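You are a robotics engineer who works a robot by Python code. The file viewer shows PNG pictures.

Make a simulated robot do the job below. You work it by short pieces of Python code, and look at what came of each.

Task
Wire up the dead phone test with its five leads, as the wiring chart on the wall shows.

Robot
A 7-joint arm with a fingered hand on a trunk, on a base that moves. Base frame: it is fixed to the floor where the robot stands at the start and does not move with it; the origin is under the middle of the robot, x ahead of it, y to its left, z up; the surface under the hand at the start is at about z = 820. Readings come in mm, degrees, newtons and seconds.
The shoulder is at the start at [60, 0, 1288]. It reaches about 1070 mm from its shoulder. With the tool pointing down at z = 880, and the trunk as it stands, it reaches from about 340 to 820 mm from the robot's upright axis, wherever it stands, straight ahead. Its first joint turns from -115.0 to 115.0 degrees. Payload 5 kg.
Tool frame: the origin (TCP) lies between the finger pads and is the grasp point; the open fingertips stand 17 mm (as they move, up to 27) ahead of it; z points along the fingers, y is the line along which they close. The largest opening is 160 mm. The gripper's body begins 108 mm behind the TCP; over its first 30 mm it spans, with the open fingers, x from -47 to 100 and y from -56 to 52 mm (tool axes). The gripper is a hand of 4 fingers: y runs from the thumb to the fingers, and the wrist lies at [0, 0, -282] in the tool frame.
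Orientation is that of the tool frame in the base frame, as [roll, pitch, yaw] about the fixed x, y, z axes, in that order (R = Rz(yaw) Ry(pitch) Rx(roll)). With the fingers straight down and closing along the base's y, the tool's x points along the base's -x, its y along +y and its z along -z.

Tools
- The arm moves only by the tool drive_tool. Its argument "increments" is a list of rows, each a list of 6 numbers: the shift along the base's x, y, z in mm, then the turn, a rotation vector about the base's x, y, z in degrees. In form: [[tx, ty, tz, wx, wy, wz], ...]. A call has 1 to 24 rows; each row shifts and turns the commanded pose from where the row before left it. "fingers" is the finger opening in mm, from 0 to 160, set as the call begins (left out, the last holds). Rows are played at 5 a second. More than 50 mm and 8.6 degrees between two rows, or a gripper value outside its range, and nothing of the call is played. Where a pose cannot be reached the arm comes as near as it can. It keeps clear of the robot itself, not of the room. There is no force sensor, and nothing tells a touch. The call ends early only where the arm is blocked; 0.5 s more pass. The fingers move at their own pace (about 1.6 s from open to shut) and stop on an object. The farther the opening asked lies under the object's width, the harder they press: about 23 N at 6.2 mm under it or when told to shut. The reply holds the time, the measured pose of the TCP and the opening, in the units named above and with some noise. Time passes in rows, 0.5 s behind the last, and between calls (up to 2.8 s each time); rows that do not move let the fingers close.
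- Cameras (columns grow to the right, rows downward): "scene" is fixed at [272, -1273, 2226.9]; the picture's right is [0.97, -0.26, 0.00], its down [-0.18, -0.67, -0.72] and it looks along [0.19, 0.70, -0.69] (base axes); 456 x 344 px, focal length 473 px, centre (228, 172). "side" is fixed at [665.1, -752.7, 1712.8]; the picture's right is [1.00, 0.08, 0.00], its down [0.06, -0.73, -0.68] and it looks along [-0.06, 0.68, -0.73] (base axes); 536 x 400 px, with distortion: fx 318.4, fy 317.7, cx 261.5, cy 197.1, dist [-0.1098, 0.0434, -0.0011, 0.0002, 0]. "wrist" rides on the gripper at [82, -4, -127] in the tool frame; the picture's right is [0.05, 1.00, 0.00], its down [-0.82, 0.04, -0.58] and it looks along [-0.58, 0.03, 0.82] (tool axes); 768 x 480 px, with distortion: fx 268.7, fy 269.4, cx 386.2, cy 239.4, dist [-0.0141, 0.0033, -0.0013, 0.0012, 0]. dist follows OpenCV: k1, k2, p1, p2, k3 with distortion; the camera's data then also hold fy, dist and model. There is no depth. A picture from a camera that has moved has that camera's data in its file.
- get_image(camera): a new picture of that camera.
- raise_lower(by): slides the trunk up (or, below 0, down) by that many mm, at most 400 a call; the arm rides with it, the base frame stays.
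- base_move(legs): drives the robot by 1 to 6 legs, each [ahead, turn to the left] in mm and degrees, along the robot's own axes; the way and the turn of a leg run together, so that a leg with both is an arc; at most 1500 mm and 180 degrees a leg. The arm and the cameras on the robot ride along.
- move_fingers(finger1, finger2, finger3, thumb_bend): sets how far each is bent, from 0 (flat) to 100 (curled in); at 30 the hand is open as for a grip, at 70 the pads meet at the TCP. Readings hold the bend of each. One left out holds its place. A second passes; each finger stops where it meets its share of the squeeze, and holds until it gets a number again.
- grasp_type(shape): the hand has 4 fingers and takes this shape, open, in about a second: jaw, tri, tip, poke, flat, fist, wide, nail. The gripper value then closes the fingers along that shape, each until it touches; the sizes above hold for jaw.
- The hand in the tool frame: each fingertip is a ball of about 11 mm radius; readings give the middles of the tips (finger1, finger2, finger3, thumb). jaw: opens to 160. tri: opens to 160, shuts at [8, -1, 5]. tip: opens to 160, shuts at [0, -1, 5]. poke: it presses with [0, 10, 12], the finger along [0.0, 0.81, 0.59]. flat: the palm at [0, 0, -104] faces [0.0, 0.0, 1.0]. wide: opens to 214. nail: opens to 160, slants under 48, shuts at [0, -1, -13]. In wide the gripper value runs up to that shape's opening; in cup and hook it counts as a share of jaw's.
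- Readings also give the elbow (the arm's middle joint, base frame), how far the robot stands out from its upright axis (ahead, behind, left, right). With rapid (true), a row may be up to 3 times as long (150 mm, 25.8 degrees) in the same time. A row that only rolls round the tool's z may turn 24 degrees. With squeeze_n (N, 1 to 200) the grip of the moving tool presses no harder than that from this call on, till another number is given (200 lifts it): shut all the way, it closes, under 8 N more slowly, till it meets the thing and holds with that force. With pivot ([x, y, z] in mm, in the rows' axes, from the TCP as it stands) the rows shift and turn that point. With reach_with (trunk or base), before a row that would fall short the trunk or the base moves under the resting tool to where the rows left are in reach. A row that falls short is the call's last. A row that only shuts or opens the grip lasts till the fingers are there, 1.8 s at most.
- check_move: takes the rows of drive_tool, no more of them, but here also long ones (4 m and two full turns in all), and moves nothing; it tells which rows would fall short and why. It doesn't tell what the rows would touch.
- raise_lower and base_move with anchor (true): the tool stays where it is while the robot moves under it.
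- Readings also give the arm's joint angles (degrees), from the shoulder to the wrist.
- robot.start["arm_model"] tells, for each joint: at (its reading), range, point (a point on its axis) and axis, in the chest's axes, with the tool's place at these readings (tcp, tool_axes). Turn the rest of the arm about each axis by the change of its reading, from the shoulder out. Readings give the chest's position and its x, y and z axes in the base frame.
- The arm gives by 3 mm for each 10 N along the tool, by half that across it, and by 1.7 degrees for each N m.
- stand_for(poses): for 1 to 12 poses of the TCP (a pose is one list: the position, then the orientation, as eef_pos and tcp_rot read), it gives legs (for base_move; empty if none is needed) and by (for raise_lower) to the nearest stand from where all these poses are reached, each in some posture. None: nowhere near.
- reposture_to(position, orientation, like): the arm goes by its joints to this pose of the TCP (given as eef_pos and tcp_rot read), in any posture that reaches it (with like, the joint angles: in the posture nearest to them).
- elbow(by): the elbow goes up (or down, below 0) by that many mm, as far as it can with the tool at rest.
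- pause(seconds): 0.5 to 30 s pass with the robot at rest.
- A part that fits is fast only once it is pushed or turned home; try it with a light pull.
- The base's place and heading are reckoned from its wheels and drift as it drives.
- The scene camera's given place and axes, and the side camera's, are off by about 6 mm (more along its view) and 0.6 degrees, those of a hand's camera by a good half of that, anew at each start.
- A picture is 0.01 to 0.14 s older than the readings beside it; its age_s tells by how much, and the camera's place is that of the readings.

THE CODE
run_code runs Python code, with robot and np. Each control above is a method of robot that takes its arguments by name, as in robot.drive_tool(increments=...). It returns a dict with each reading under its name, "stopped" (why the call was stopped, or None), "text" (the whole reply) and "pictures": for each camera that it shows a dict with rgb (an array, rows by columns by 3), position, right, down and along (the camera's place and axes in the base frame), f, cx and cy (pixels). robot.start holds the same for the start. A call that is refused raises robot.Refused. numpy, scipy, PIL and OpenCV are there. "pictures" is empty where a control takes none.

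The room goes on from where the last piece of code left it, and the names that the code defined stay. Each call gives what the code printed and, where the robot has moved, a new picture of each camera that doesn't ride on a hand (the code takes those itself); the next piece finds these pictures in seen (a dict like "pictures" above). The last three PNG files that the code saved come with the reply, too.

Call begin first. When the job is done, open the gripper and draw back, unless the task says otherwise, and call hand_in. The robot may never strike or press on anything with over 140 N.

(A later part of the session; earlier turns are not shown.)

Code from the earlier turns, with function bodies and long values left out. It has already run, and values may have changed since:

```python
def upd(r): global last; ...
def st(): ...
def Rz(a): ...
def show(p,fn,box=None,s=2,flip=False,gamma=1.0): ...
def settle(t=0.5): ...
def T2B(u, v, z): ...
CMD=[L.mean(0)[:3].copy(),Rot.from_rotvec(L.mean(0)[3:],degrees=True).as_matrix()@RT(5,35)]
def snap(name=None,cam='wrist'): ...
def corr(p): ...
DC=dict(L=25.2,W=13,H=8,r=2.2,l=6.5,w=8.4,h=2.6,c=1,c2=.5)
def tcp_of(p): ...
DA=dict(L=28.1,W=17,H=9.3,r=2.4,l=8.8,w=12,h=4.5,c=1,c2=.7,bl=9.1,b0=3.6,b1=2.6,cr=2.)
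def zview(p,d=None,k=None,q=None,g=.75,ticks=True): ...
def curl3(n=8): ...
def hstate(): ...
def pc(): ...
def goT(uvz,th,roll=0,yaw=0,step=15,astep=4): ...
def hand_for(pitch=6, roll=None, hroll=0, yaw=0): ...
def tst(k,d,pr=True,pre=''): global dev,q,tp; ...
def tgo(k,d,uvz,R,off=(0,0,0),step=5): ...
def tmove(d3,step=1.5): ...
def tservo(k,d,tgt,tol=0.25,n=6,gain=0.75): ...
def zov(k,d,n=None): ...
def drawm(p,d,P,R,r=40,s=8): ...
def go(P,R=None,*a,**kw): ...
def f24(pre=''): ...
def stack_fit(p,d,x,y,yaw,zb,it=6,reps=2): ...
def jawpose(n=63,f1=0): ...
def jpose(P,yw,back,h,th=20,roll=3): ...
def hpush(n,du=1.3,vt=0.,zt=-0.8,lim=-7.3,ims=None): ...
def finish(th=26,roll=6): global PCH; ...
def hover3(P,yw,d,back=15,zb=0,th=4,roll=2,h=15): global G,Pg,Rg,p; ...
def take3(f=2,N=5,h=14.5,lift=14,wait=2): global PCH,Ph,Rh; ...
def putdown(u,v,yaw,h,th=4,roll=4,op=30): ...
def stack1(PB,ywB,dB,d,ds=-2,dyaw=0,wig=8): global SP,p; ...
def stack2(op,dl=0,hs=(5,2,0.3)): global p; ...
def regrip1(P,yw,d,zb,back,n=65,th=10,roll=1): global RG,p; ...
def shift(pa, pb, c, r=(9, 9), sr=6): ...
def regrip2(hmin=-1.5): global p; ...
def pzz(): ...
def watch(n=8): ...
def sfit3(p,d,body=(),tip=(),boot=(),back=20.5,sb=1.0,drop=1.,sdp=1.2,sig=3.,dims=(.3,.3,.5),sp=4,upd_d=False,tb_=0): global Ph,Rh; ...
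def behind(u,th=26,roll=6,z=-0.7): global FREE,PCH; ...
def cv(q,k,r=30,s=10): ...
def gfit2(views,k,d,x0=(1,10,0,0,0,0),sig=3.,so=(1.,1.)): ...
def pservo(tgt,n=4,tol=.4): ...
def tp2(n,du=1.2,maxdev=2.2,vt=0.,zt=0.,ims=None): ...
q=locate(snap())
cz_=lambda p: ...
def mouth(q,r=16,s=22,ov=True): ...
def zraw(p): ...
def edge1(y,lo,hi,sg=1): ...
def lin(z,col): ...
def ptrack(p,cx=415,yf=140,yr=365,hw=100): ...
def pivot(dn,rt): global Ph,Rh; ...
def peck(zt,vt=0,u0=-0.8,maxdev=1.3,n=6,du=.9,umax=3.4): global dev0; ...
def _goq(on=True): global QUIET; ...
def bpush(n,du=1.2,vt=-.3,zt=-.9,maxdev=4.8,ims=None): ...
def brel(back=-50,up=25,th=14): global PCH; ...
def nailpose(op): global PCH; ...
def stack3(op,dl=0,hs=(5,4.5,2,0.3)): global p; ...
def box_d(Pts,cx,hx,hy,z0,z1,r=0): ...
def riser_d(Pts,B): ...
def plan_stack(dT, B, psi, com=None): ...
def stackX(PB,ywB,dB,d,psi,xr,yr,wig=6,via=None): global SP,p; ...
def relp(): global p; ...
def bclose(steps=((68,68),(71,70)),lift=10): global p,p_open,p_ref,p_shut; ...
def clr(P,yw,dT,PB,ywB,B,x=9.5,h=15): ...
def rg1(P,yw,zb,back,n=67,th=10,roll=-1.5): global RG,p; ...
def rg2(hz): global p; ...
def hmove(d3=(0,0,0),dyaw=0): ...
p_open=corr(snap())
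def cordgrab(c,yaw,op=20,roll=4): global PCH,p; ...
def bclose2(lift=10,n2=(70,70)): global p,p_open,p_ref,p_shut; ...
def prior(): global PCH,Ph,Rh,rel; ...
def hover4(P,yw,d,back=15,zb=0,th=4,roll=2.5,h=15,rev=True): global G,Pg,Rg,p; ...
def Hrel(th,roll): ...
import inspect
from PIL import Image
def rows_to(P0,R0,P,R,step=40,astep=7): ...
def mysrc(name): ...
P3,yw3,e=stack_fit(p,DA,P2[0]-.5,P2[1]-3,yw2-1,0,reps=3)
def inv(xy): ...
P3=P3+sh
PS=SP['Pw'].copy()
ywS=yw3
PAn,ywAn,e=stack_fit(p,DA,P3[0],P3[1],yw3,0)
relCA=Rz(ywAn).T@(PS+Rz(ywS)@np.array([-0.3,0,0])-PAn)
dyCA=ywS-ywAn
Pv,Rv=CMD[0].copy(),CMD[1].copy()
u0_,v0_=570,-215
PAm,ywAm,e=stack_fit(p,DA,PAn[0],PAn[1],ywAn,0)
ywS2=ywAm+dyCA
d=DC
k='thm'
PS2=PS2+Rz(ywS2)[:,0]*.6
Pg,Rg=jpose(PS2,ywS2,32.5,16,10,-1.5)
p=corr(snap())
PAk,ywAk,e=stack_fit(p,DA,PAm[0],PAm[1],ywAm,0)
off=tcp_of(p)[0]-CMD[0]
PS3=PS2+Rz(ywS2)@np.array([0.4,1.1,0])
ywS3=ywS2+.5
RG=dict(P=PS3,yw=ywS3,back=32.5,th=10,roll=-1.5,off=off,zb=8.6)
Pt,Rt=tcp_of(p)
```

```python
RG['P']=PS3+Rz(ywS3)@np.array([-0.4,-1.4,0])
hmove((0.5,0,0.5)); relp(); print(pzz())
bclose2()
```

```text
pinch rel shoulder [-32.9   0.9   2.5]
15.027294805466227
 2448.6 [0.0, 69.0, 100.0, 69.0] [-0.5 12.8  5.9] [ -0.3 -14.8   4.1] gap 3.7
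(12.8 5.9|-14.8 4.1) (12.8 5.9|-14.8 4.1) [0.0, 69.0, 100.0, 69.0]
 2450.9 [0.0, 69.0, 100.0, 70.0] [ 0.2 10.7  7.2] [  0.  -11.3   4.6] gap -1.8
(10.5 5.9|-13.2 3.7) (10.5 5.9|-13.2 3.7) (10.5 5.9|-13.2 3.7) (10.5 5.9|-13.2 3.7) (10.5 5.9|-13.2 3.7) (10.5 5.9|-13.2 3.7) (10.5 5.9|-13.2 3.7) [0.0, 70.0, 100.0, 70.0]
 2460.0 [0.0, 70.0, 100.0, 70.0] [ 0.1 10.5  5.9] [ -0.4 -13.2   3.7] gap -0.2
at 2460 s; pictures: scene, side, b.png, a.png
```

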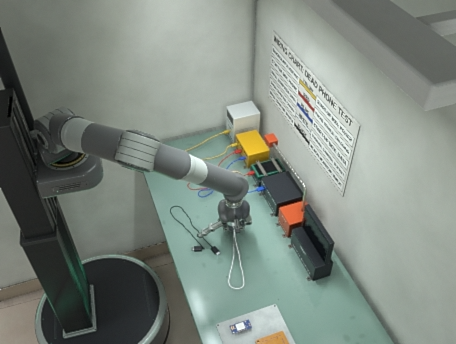

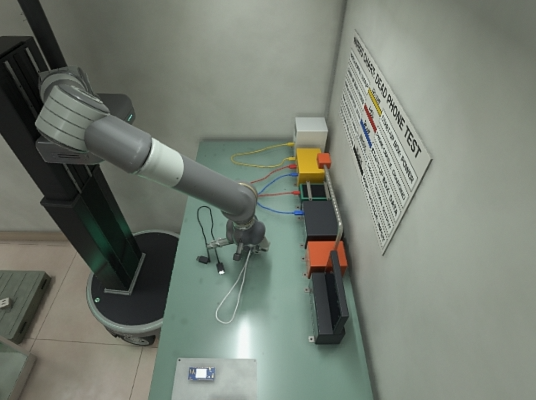

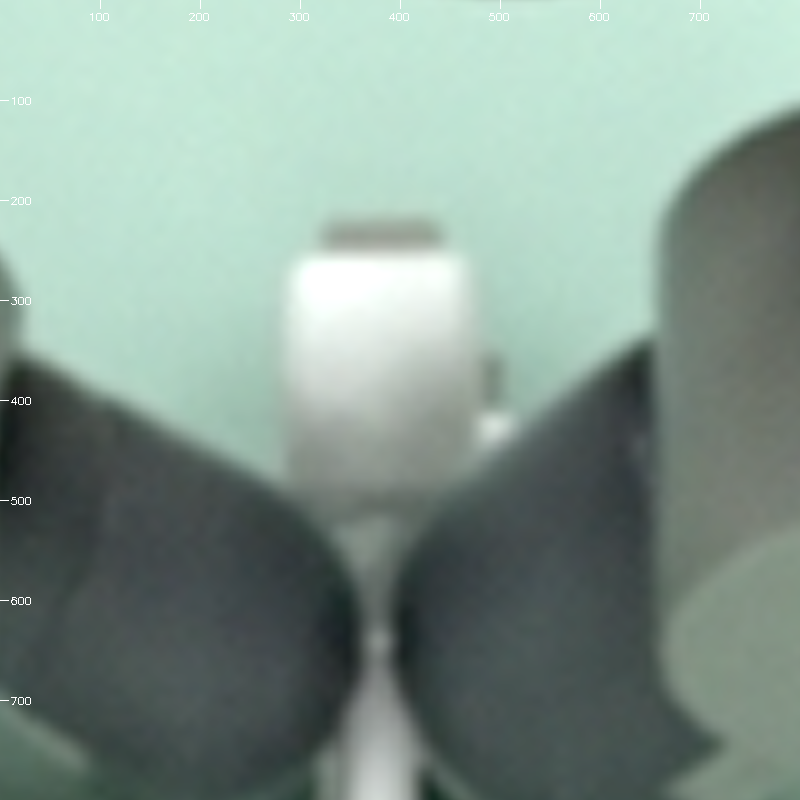

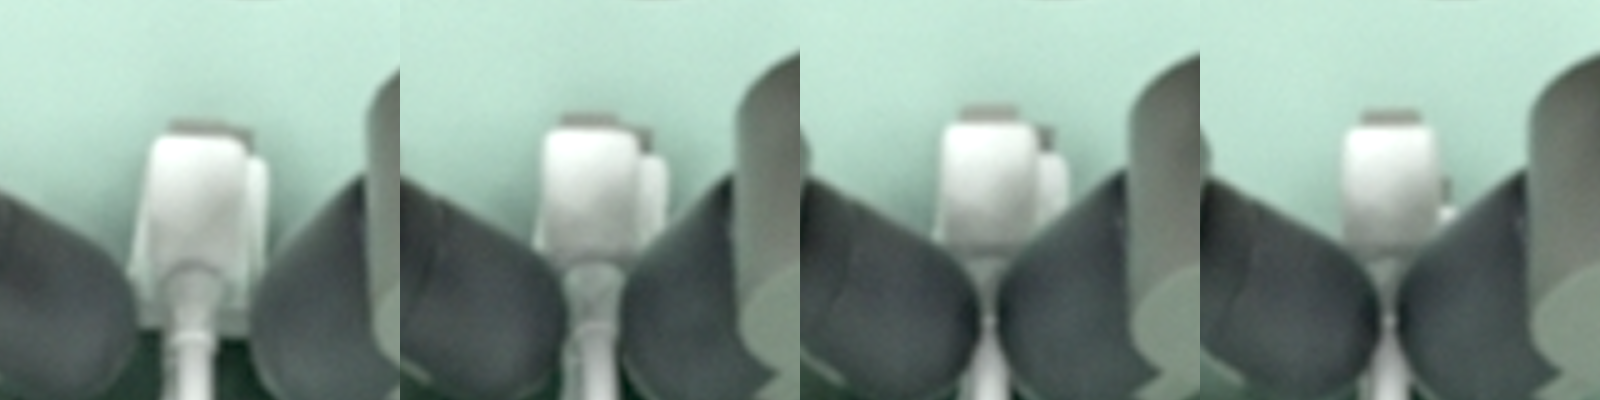

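```python
Pt,Rt=tcp_of(p_open); Rh=Rt.T@Rz(ywS3+2); rel=np.array([-33.4,0,2.2]); PCH=pc(); Ph=PCH-Rh@rel; hstate()
go(CMD[0]+[0,0,15],CMD[1],step=4); go(CMD[0]+T2B(15,-10,15),CMD[1],step=5); settle(2); f24(); p=p_ref=corr(snap())
z_=zraw(p); L_=z_.sum(2)/3
for y in (290,330,370,410,450):
    row=L_[y-8:y+8].mean(0); print(y,[int(v) for v in row[250:520:10]])
col=L_[:,350:410].mean(1); print([int(v) for v in col[190:560:10]])
Image.fromarray(np.hstack([zview(p),zview(p,d)])).save('a.png')
```

```text
shoulder rel pinch [33.4  0.  -2.2] hand tilt,roll,yaw rel plug [ 9.78 -1.4  -1.48]
 2464.3 [0.0, 70.0, 100.0, 70.0] [ 0.1 10.5  5.9] [ -0.4 -13.2   3.7] gap -0.2
290 [141, 140, 141, 142, 150, 163, 174, 180, 180, 181, 180, 179, 178, 175, 172, 171, 169, 168, 167, 166, 159, 146, 136, 135, 138, 139, 139]
330 [139, 139, 139, 137, 143, 152, 159, 162, 162, 162, 161, 160, 161, 157, 157, 154, 152, 149, 147, 146, 142, 132, 127, 129, 136, 138, 139]
370 [137, 138, 136, 129, 130, 137, 141, 144, 145, 145, 146, 145, 143, 141, 137, 133, 129, 126, 123, 120, 119, 115, 113, 120, 132, 135, 135]
410 [138, 137, 133, 121, 110, 113, 117, 119, 119, 118, 119, 121, 119, 118, 115, 111, 108, 105, 101, 99, 97, 94, 96, 111, 127, 132, 133]
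450 [135, 135, 130, 112, 98, 93, 94, 94, 95, 95, 95, 94, 93, 92, 90, 89, 87, 86, 85, 85, 85, 87, 91, 95, 93, 82, 72]
[142, 142, 139, 122, 105, 103, 125, 162, 179, 179, 175, 170, 166, 161, 157, 154, 150, 145, 139, 133, 127, 122, 116, 110, 104, 97, 91, 87, 84, 78, 69, 61, 58, 60, 64, 63, 60]
at 2464 s; pictures: scene, side, a.png
```

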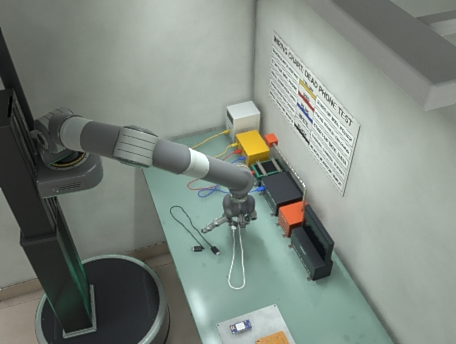

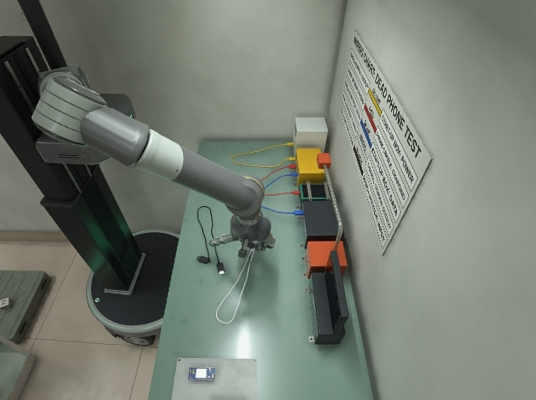

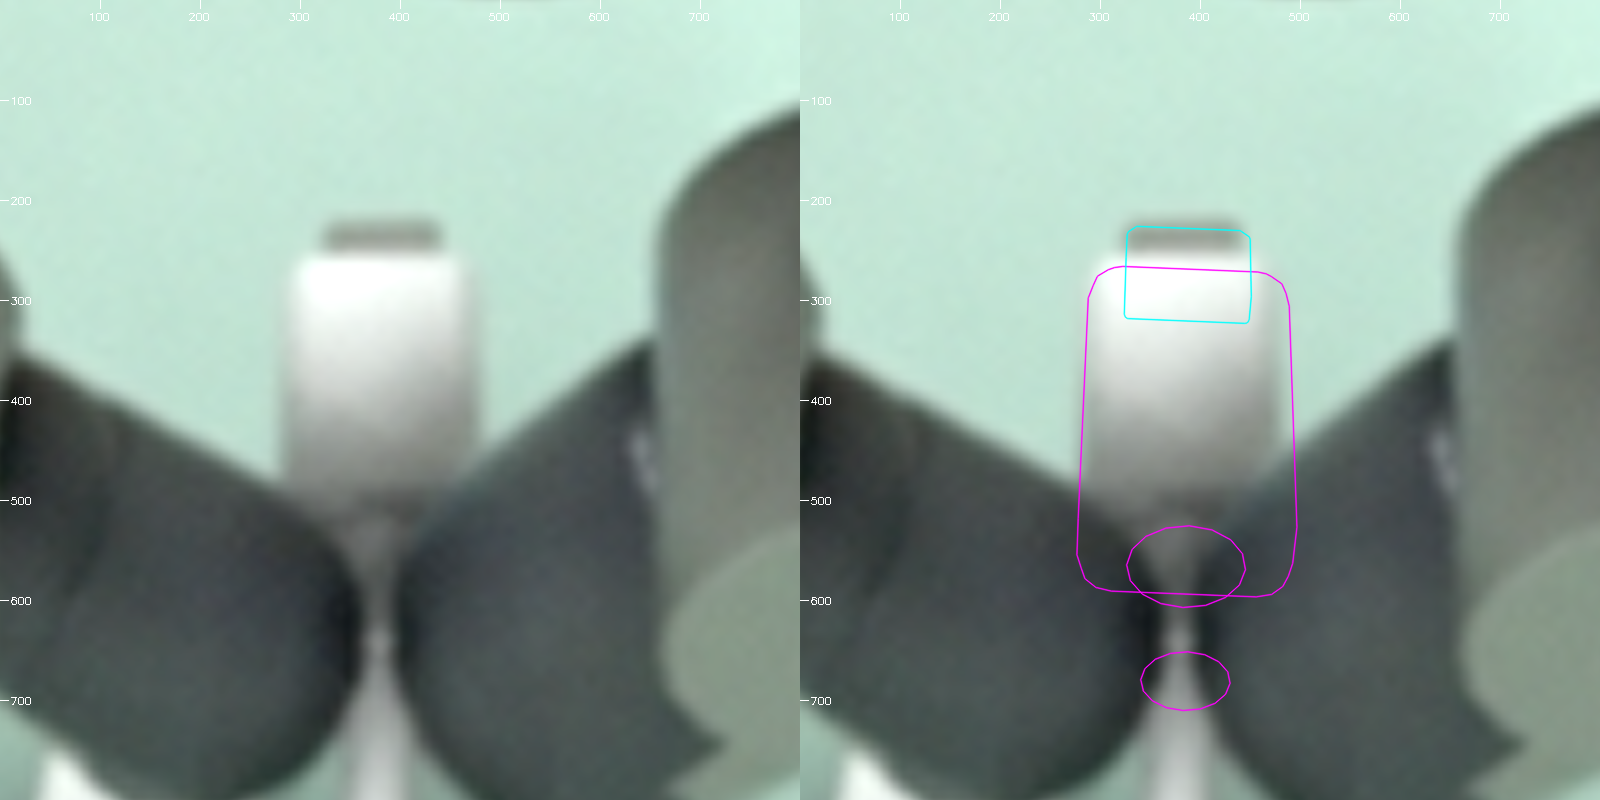

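```python
c_=z_[...,1]-z_[...,0]
body=[]
for y in (300,340,380,420):
    row=c_[y-10:y+10].mean(0); l=edge1(row,250,320,-1); r=edge1(row,440,510,1); print(y,round(l),round(r)); body+=[(l,y),(r,y)]
for x in (345,380,415):
    col=L_[:,x-10:x+10].mean(1); print(x,round(edge1(col,200,240,-1),1),round(edge1(col,235,280,1),1))
sfit3(p,d,body=body+[(345,255),(380,254),(415,254)],tip=[(345,221),(380,220),(415,219),(323,240),(442,238)],back=33.8,sb=1,drop=2.3,sdp=.7,sp=1.5)
TK=dict(cx=382,yf=275,yr=505,hw=96); T0=ptrack(p_ref,**TK); print(T0)
Image.fromarray(np.hstack([zview(p),zview(p,d)])).save('a.png')
print(mysrc('ptrack')[-1][1])
```

```text
300 285 478
340 281 478
380 283 483
420 279 480
345 221.3 254.7
380 219.8 254.2
415 218.6 253.7
res [-1. -0.  1. -2. -2.  1. -1. -2.  1.  2.  1. -2. -1. -1. -2. -2.] sd [0.72 0.11 0.58 2.74 0.86 0.54] dims [12.89, 7.83, 24.7]
shoulder rel pinch [34.96  0.54 -2.03] hand tilt,roll,yaw rel plug [10.52  2.67 -1.37]
[377.5 158.  254.1 487.3]
(p, cx=415, yf=140, yr=365, hw=100)
at 2464 s; pictures: a.png
```

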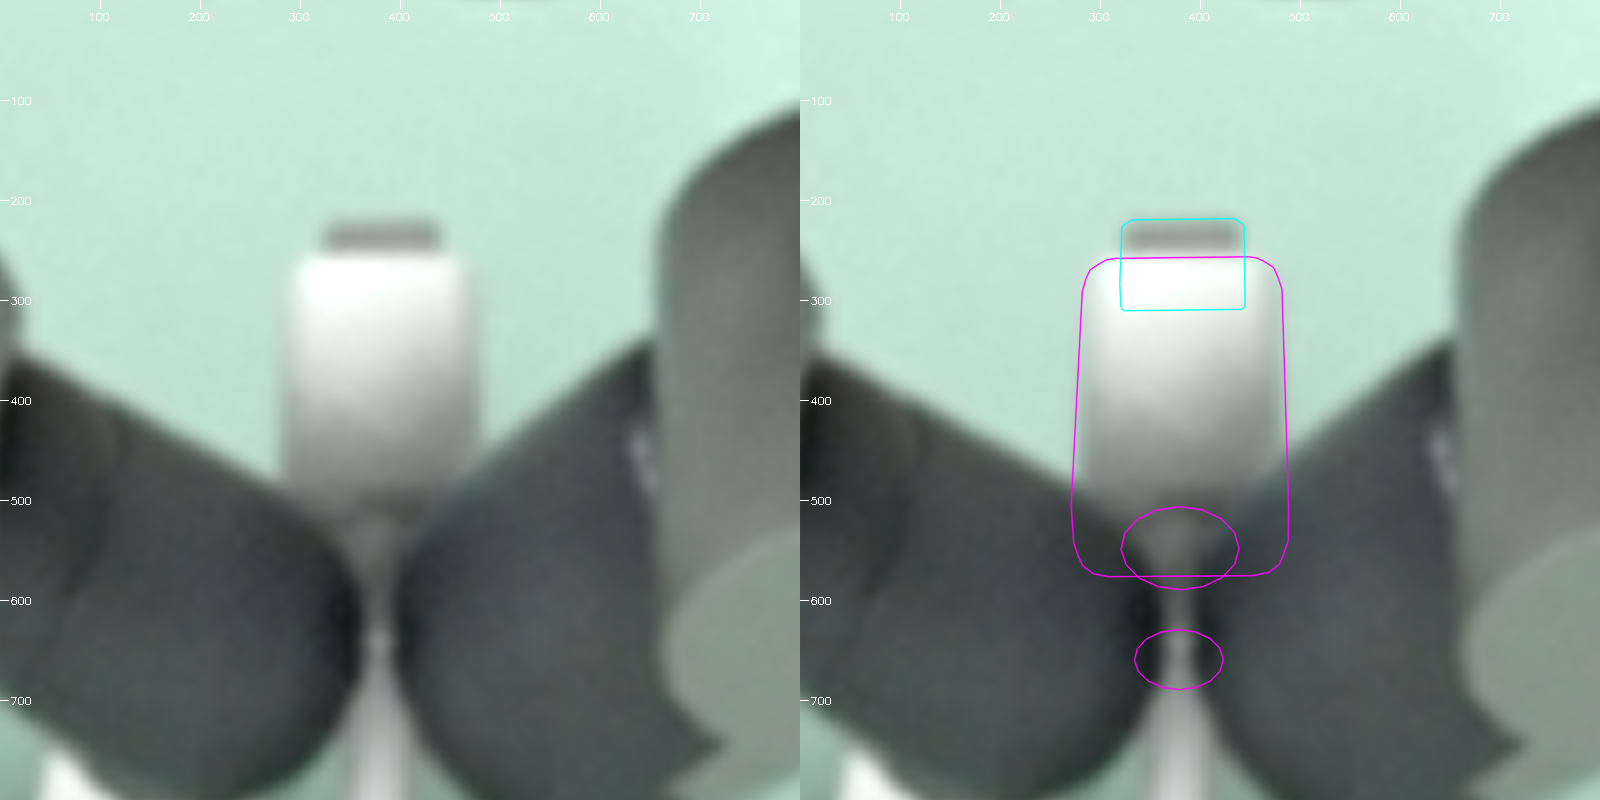

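```python
goT((625,-262,872),10,-1.5,45,step=8,astep=3); goT((655,-283,874),10,-1.5,0,step=8,astep=3); settle(); st(); f24()
RI=hand_for(pitch=0.5,roll=0); tgo(k,d,[-30,0,6],RI,step=8); tgo(k,d,[-22,0,0],RI); tst(k,d); st()
print(ptrack(q,**TK)-T0)
Image.fromarray(zov(k,d)).save('a.png'); show(q,'w.png',None,2,True)
```

```text
t 2470.8 pos [681.2, -223.5, 880.5] rot [-178.7, 9.8, -174.3] w 128.6 J [42.7, 64.5, 31.7, 85.1, -56.6, 38.9, -96.2] elb [342.7, -232.1, 1424.5] chest [-0.6, -0.6, 1288.7]
 2470.8 [0.0, 70.0, 100.0, 70.0] [ 0.1 10.5  5.9] [ -0.4 -13.2   3.7] gap -0.2
 tip [-17.8    0.5    1.54] dev [4.2  0.5  1.54] rpy [ 0.1 -0.2  0.5] f3 29.7 n 13 [0.1, 10.5, 5.9] [-0.4, -13.2, 3.7]
t 2473.6 pos [707.4, -221.8, 873.7] rot [177.3, 10.8, -176.5] w 128.6 J [43.6, 69.3, 35.0, 77.8, -53.8, 42.8, -102.0] elb [344.4, -240.9, 1397.8] chest [-0.6, -0.5, 1288.7]
[ 3.3 42.7  6.8 -2. ]
at 2474 s; pictures: scene, side, a.png, w.png
```

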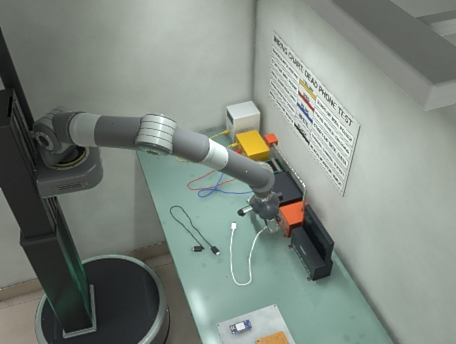

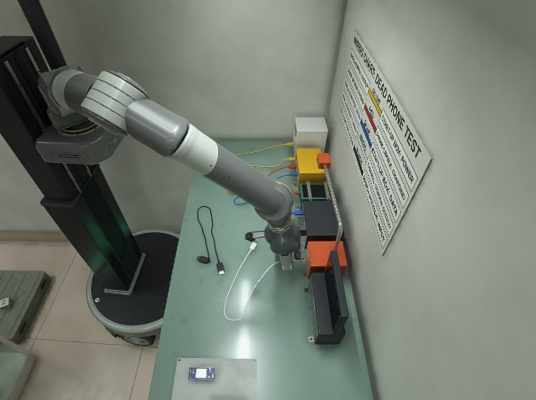

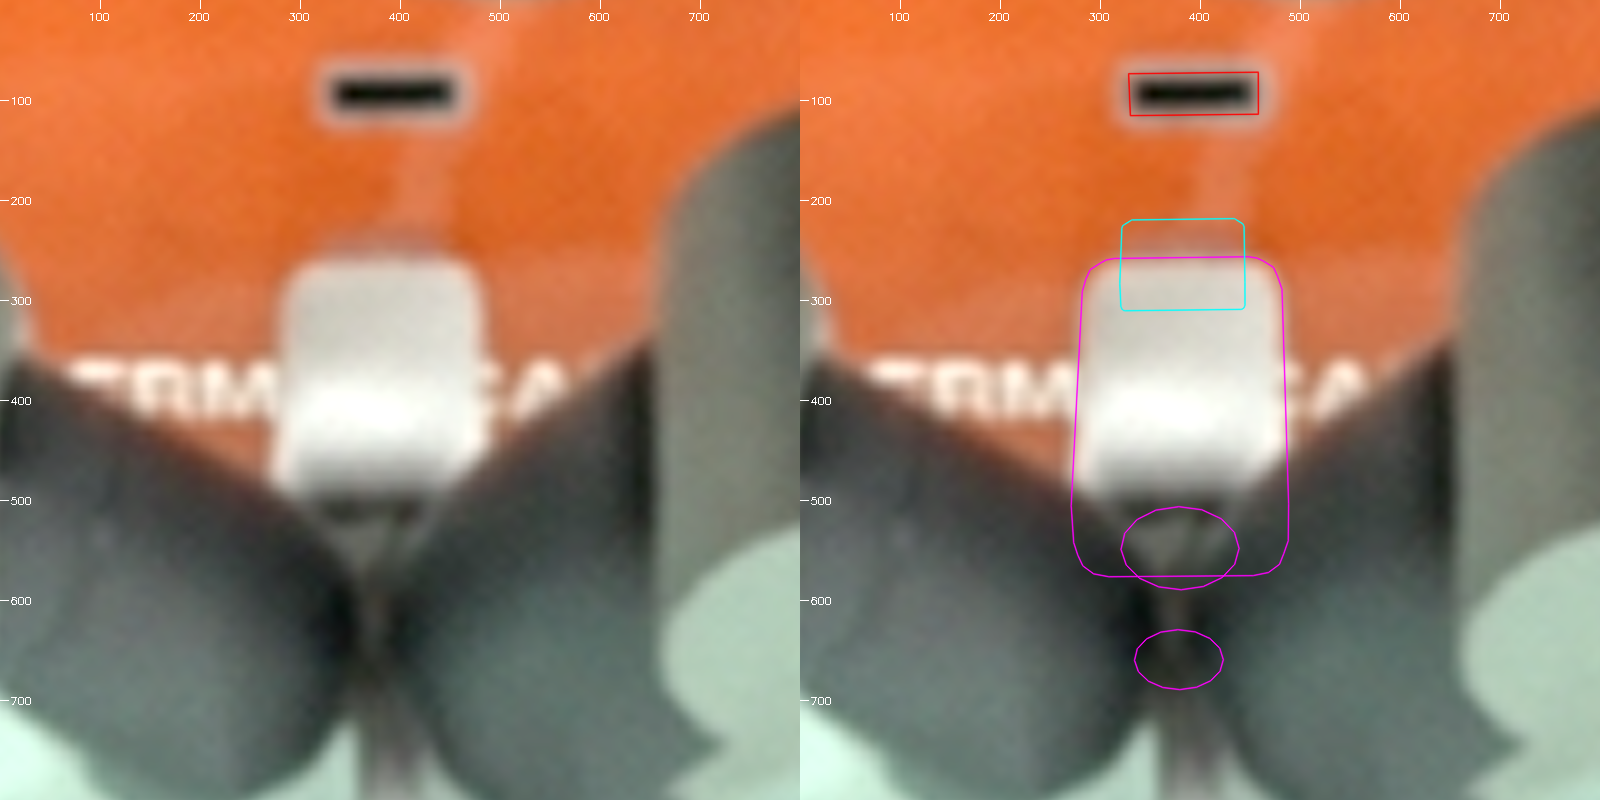

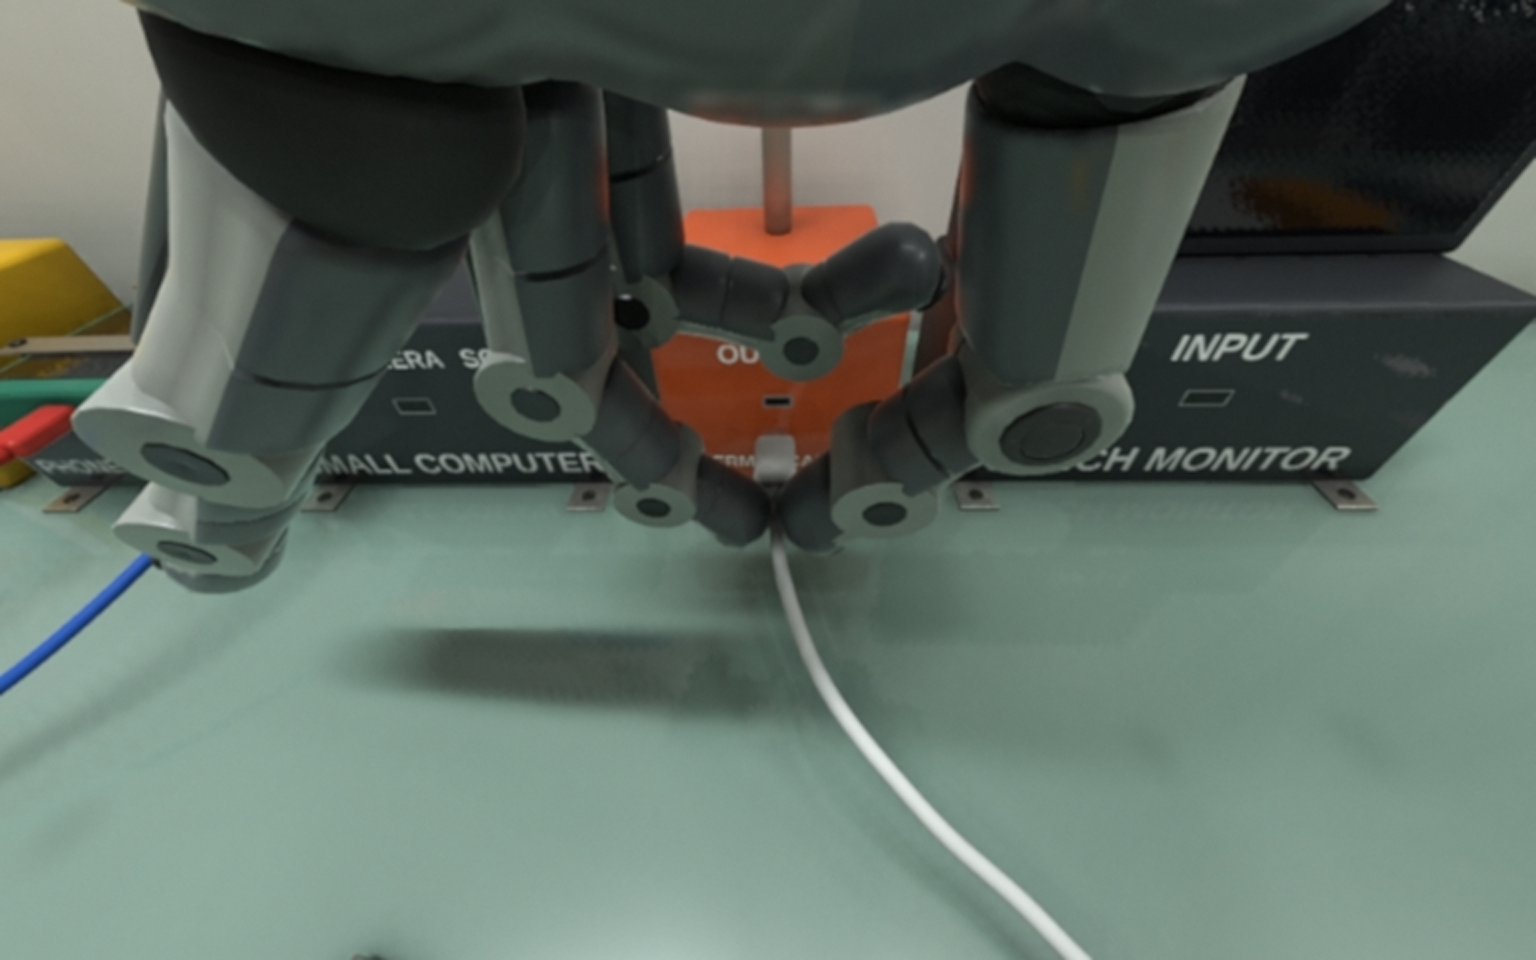

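```python
def lin(z,col):
    r,g_,b_=[z[...,i] for i in range(3)]
    return {'r':r-g_,'b':b_-g_,'w':b_,'k':-(r+g_+b_)/3}[col]
pivot(0.7,0); RI=hand_for(pitch=0.5,roll=0)
tgo(k,d,[-8,0,0],RI,off=dev); tst(k,d); T0=ptrack(q,**TK); print(T0)
tservo(k,d,[-3.5,0,0],n=4); dev0=dev.copy(); a1=mouth(q)
Image.fromarray(np.hstack([a1,mouth(q,ov=False)])).save('a.png'); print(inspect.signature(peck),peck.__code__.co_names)
```

```text
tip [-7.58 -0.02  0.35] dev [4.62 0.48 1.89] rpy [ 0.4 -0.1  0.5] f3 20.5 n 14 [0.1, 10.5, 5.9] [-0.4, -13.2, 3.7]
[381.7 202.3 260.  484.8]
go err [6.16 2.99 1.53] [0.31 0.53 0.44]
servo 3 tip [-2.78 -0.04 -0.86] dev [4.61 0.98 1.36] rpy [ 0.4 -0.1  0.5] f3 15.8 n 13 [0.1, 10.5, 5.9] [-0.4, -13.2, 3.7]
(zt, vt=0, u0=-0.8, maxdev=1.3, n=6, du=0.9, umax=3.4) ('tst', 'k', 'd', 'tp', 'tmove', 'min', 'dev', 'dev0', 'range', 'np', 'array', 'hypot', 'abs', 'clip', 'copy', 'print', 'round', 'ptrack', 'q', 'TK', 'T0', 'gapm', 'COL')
at 2479 s; pictures: scene, side, a.png
```

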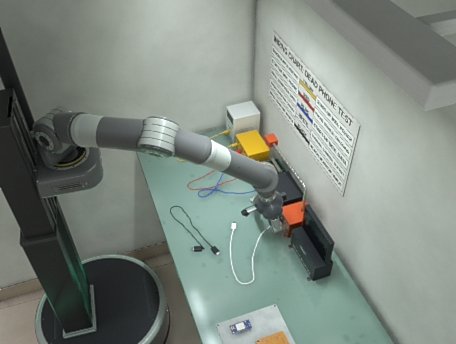

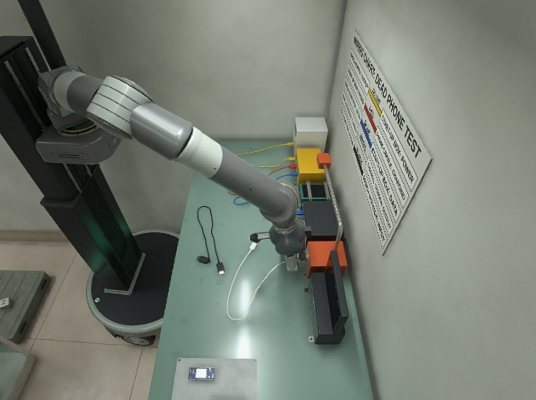

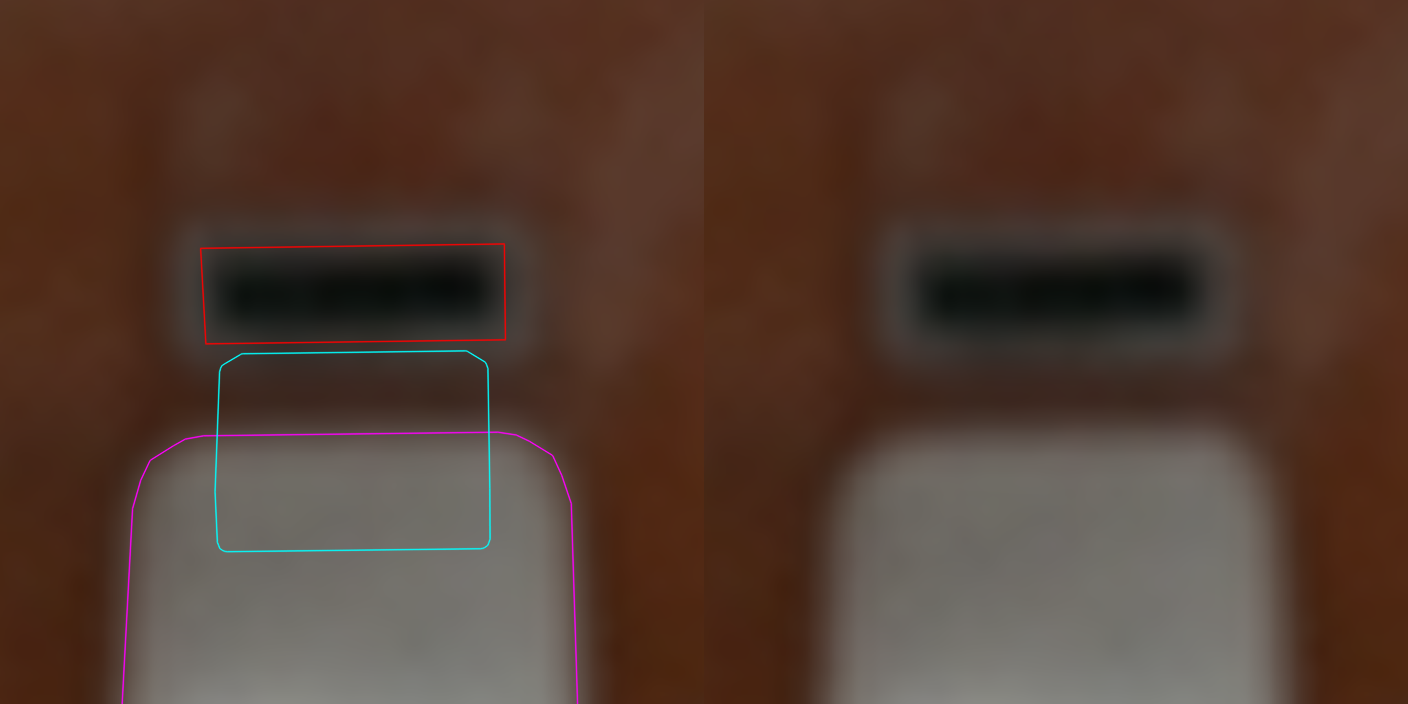

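```python
peck(-0.3,u0=-1.5,maxdev=1.6,n=8,umax=4)
Image.fromarray(np.hstack([mouth(q),mouth(q,ov=False)])).save('a.png')
```

```text
start [-1.94 -0.58 -0.56] [-0.2 -1.   2.   0.1]
   tip [-0.64 -0.1   0.07] dev [ 0.1 -0.2  0.3] trk [-0.9 -1.5  0.8 -1.1] gap 7.84
   tip [ 0.67 -0.02 -0.26] dev [ 0.5 -0.2  0.2] trk [-0.6 -1.9 -0.4  0.2] gap 6.83
   tip [ 1.19  0.42 -0.3 ] dev [0.2 0.2 0.1] trk [4.8 1.4 0.5 0.6] gap 6.42
   tip [ 1.21  0.43 -0.31] dev [-0.7  0.5  0.1] trk [4.6 0.9 0.1 1.3] gap 6.38
   tip [ 1.71  0.47 -0.71] dev [-1.1  0.7 -0.3] trk [ 4.6  1.  -1.   2.5] gap 6.24
   tip [ 2.31  0.58 -1.14] dev [-1.4  1.1 -0.9] trk [ -1.2   4.9  -3.2 -29.8] gap 5.92
   tip [ 2.68 -0.15 -0.64] dev [-1.9  0.6 -0.7] trk [-11.2   4.7   1.5 -21.5] gap 5.47
at 2494 s; pictures: scene, side, a.png
```

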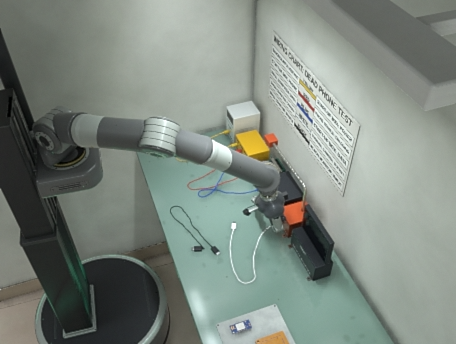

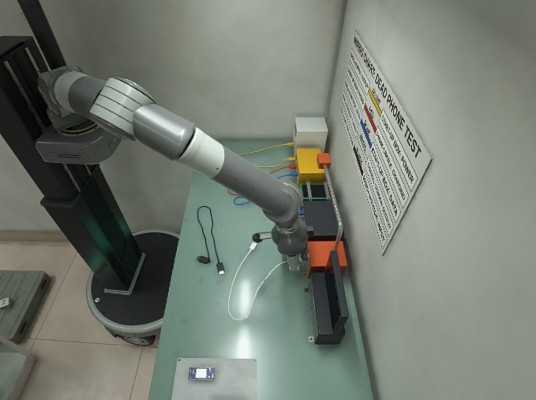

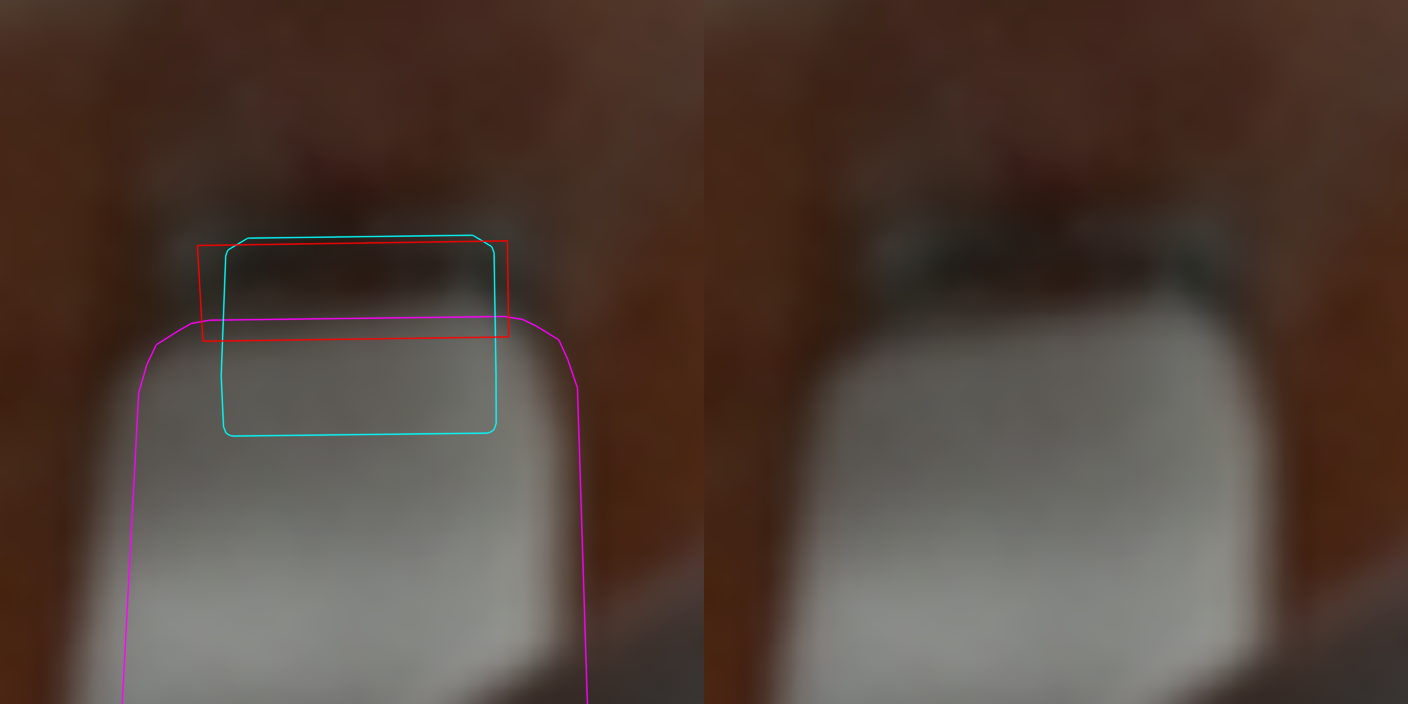

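```python
tst(k,d); f24(); Image.fromarray(zov(k,d)).save('a.png')
```

```text
tip [ 2.68 -0.15 -0.64] dev [1.74 0.42 1.37] rpy [0.5 0.1 0.4] f3 11.4 n 13 [-0.5, 12.7, 6.2] [-0.4, -9.7, 2.0]
 2493.4 [0.0, 68.0, 100.0, 70.0] [-0.5 12.7  6.2] [-0.4 -9.7  2. ] gap -1.2
at 2494 s; pictures: a.png
```

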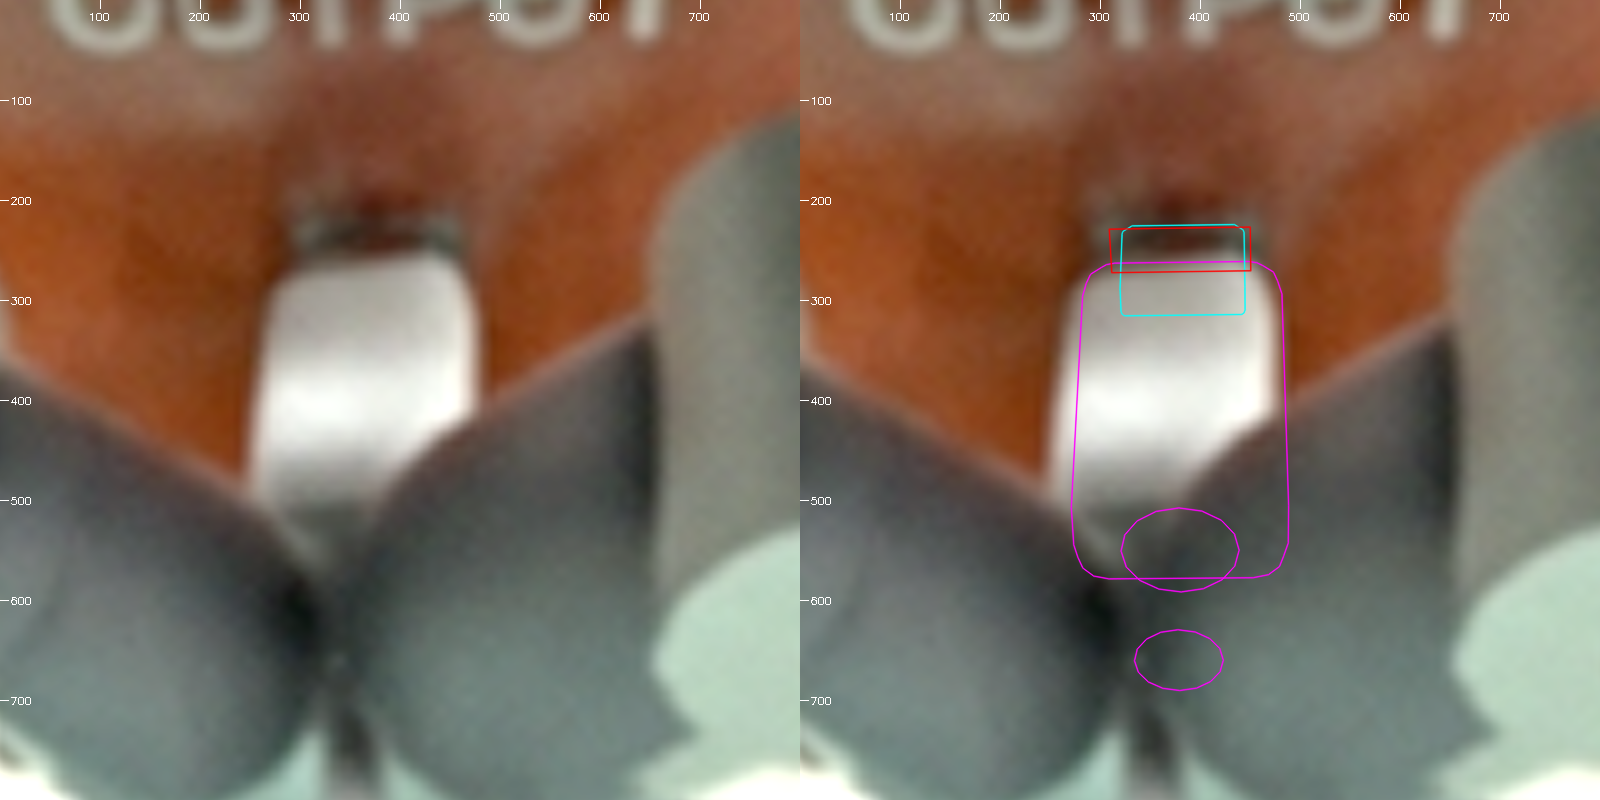

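```python
tmove([-2.5,0,0],step=1); tst(k,d); f24(); a1=zview(q)
tmove([-5,0,0],step=1); settle(2); tst(k,d); f24(); Image.fromarray(np.hstack([a1,zview(q,d,k,q)])).save('a.png')
```

```text
tip [ 2.3   0.16 -0.52] dev [3.86 0.73 1.49] rpy [ 0.4 -0.1  0.4] f3 11.8 n 13 [-0.5, 12.7, 6.2] [-0.4, -9.7, 2.0]
 2494.9 [0.0, 68.0, 100.0, 71.0] [-0.5 12.7  6.2] [-0.4 -9.7  2. ] gap -1.2
 tip [-2.32 -0.37  0.35] dev [4.24 0.2  2.36] rpy [ 0.4 -0.1  0.5] f3 16.1 n 13 [0.3, 14.3, 8.3] [0.1, -9.3, 2.3]
 2498.7 [0.0, 68.0, 100.0, 72.0] [ 0.3 14.3  8.3] [ 0.1 -9.3  2.3] gap 0.4
at 2499 s; pictures: scene, side, a.png
```

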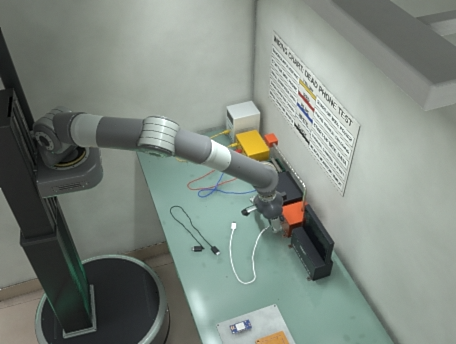

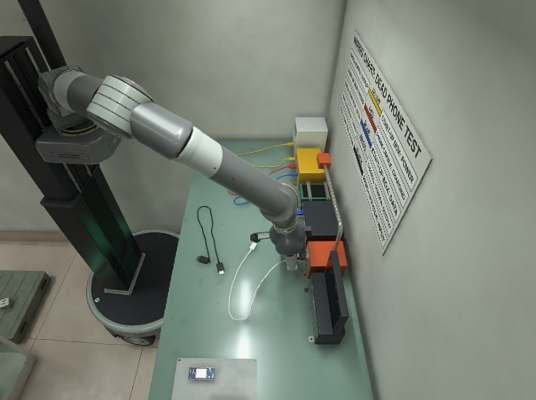

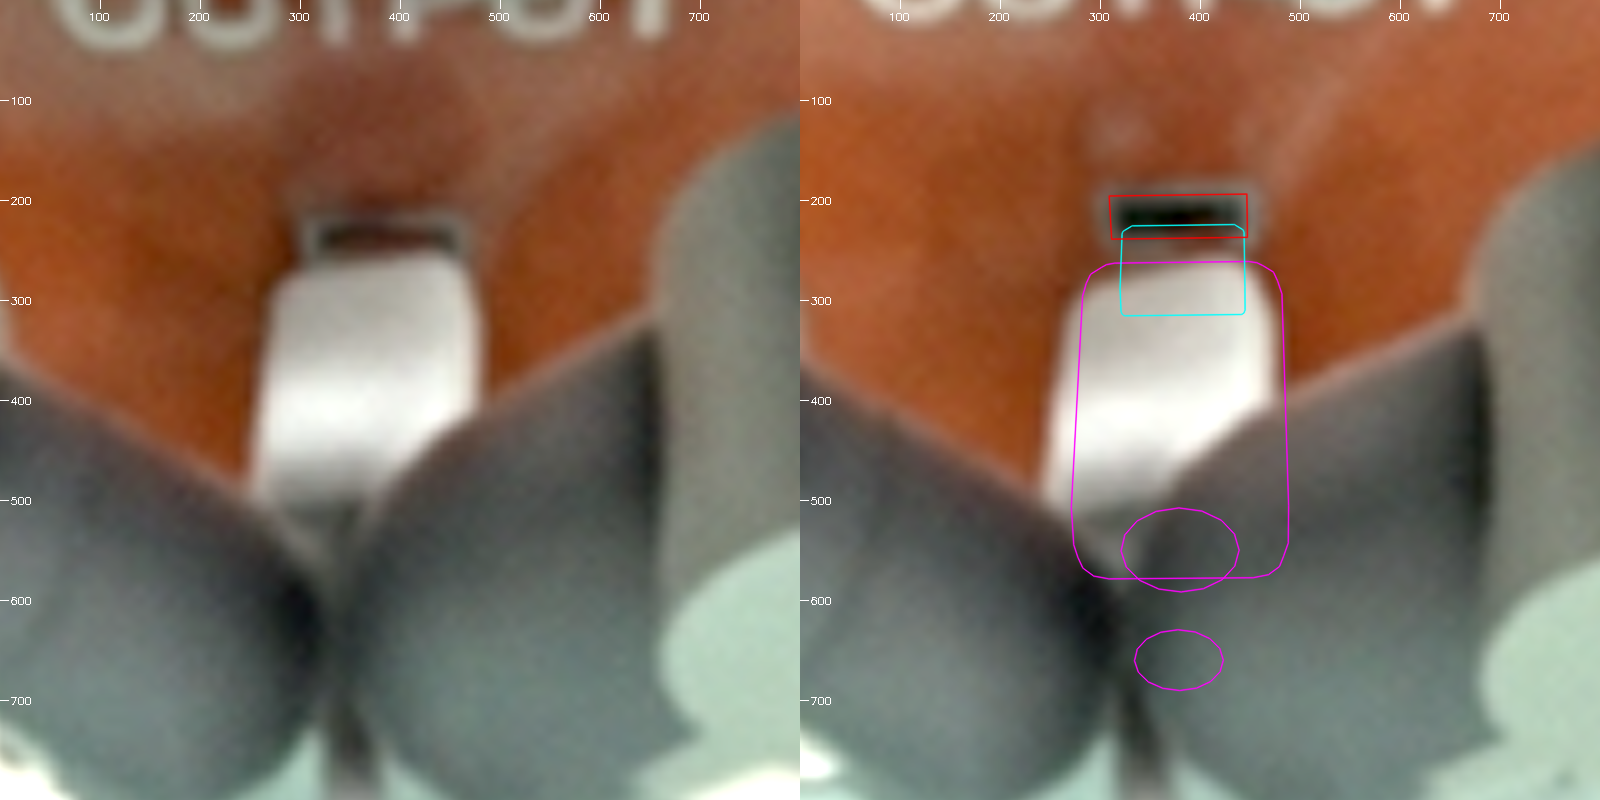

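```python
go(CMD[0]+T2B(-45,0,-24),CMD[1],step=12); settle(); f24(); print(pzz()); a1=zview(corr(snap())); watch(10); p=corr(snap()); f24()
Image.fromarray(np.hstack([a1,zview(p)])).save('a.png'); show(p,'w.png',None,2,True)
```

```text
2500.6 [0.0, 68.0, 100.0, 72.0] [ 0.3 14.3  8.3] [ 0.1 -9.3  2.3] gap 0.4
21.850300662403583
(14.3 8.3|-9.3 2.3) (14.3 8.3|-9.3 2.3) (14.3 8.3|-9.3 2.3) (14.3 8.3|-9.3 2.3) (14.3 8.3|-9.3 2.3) (14.3 8.3|-9.3 2.3) (14.3 8.3|-9.3 2.3) (14.3 8.3|-9.3 2.3) (14.3 8.3|-9.3 2.3) (14.3 8.3|-9.3 2.3) [0.0, 68.0, 100.0, 72.0]
 2505.7 [0.0, 68.0, 100.0, 72.0] [ 0.3 14.3  8.3] [ 0.1 -9.3  2.3] gap 0.4
at 2506 s; pictures: scene, side, a.png, w.png
```

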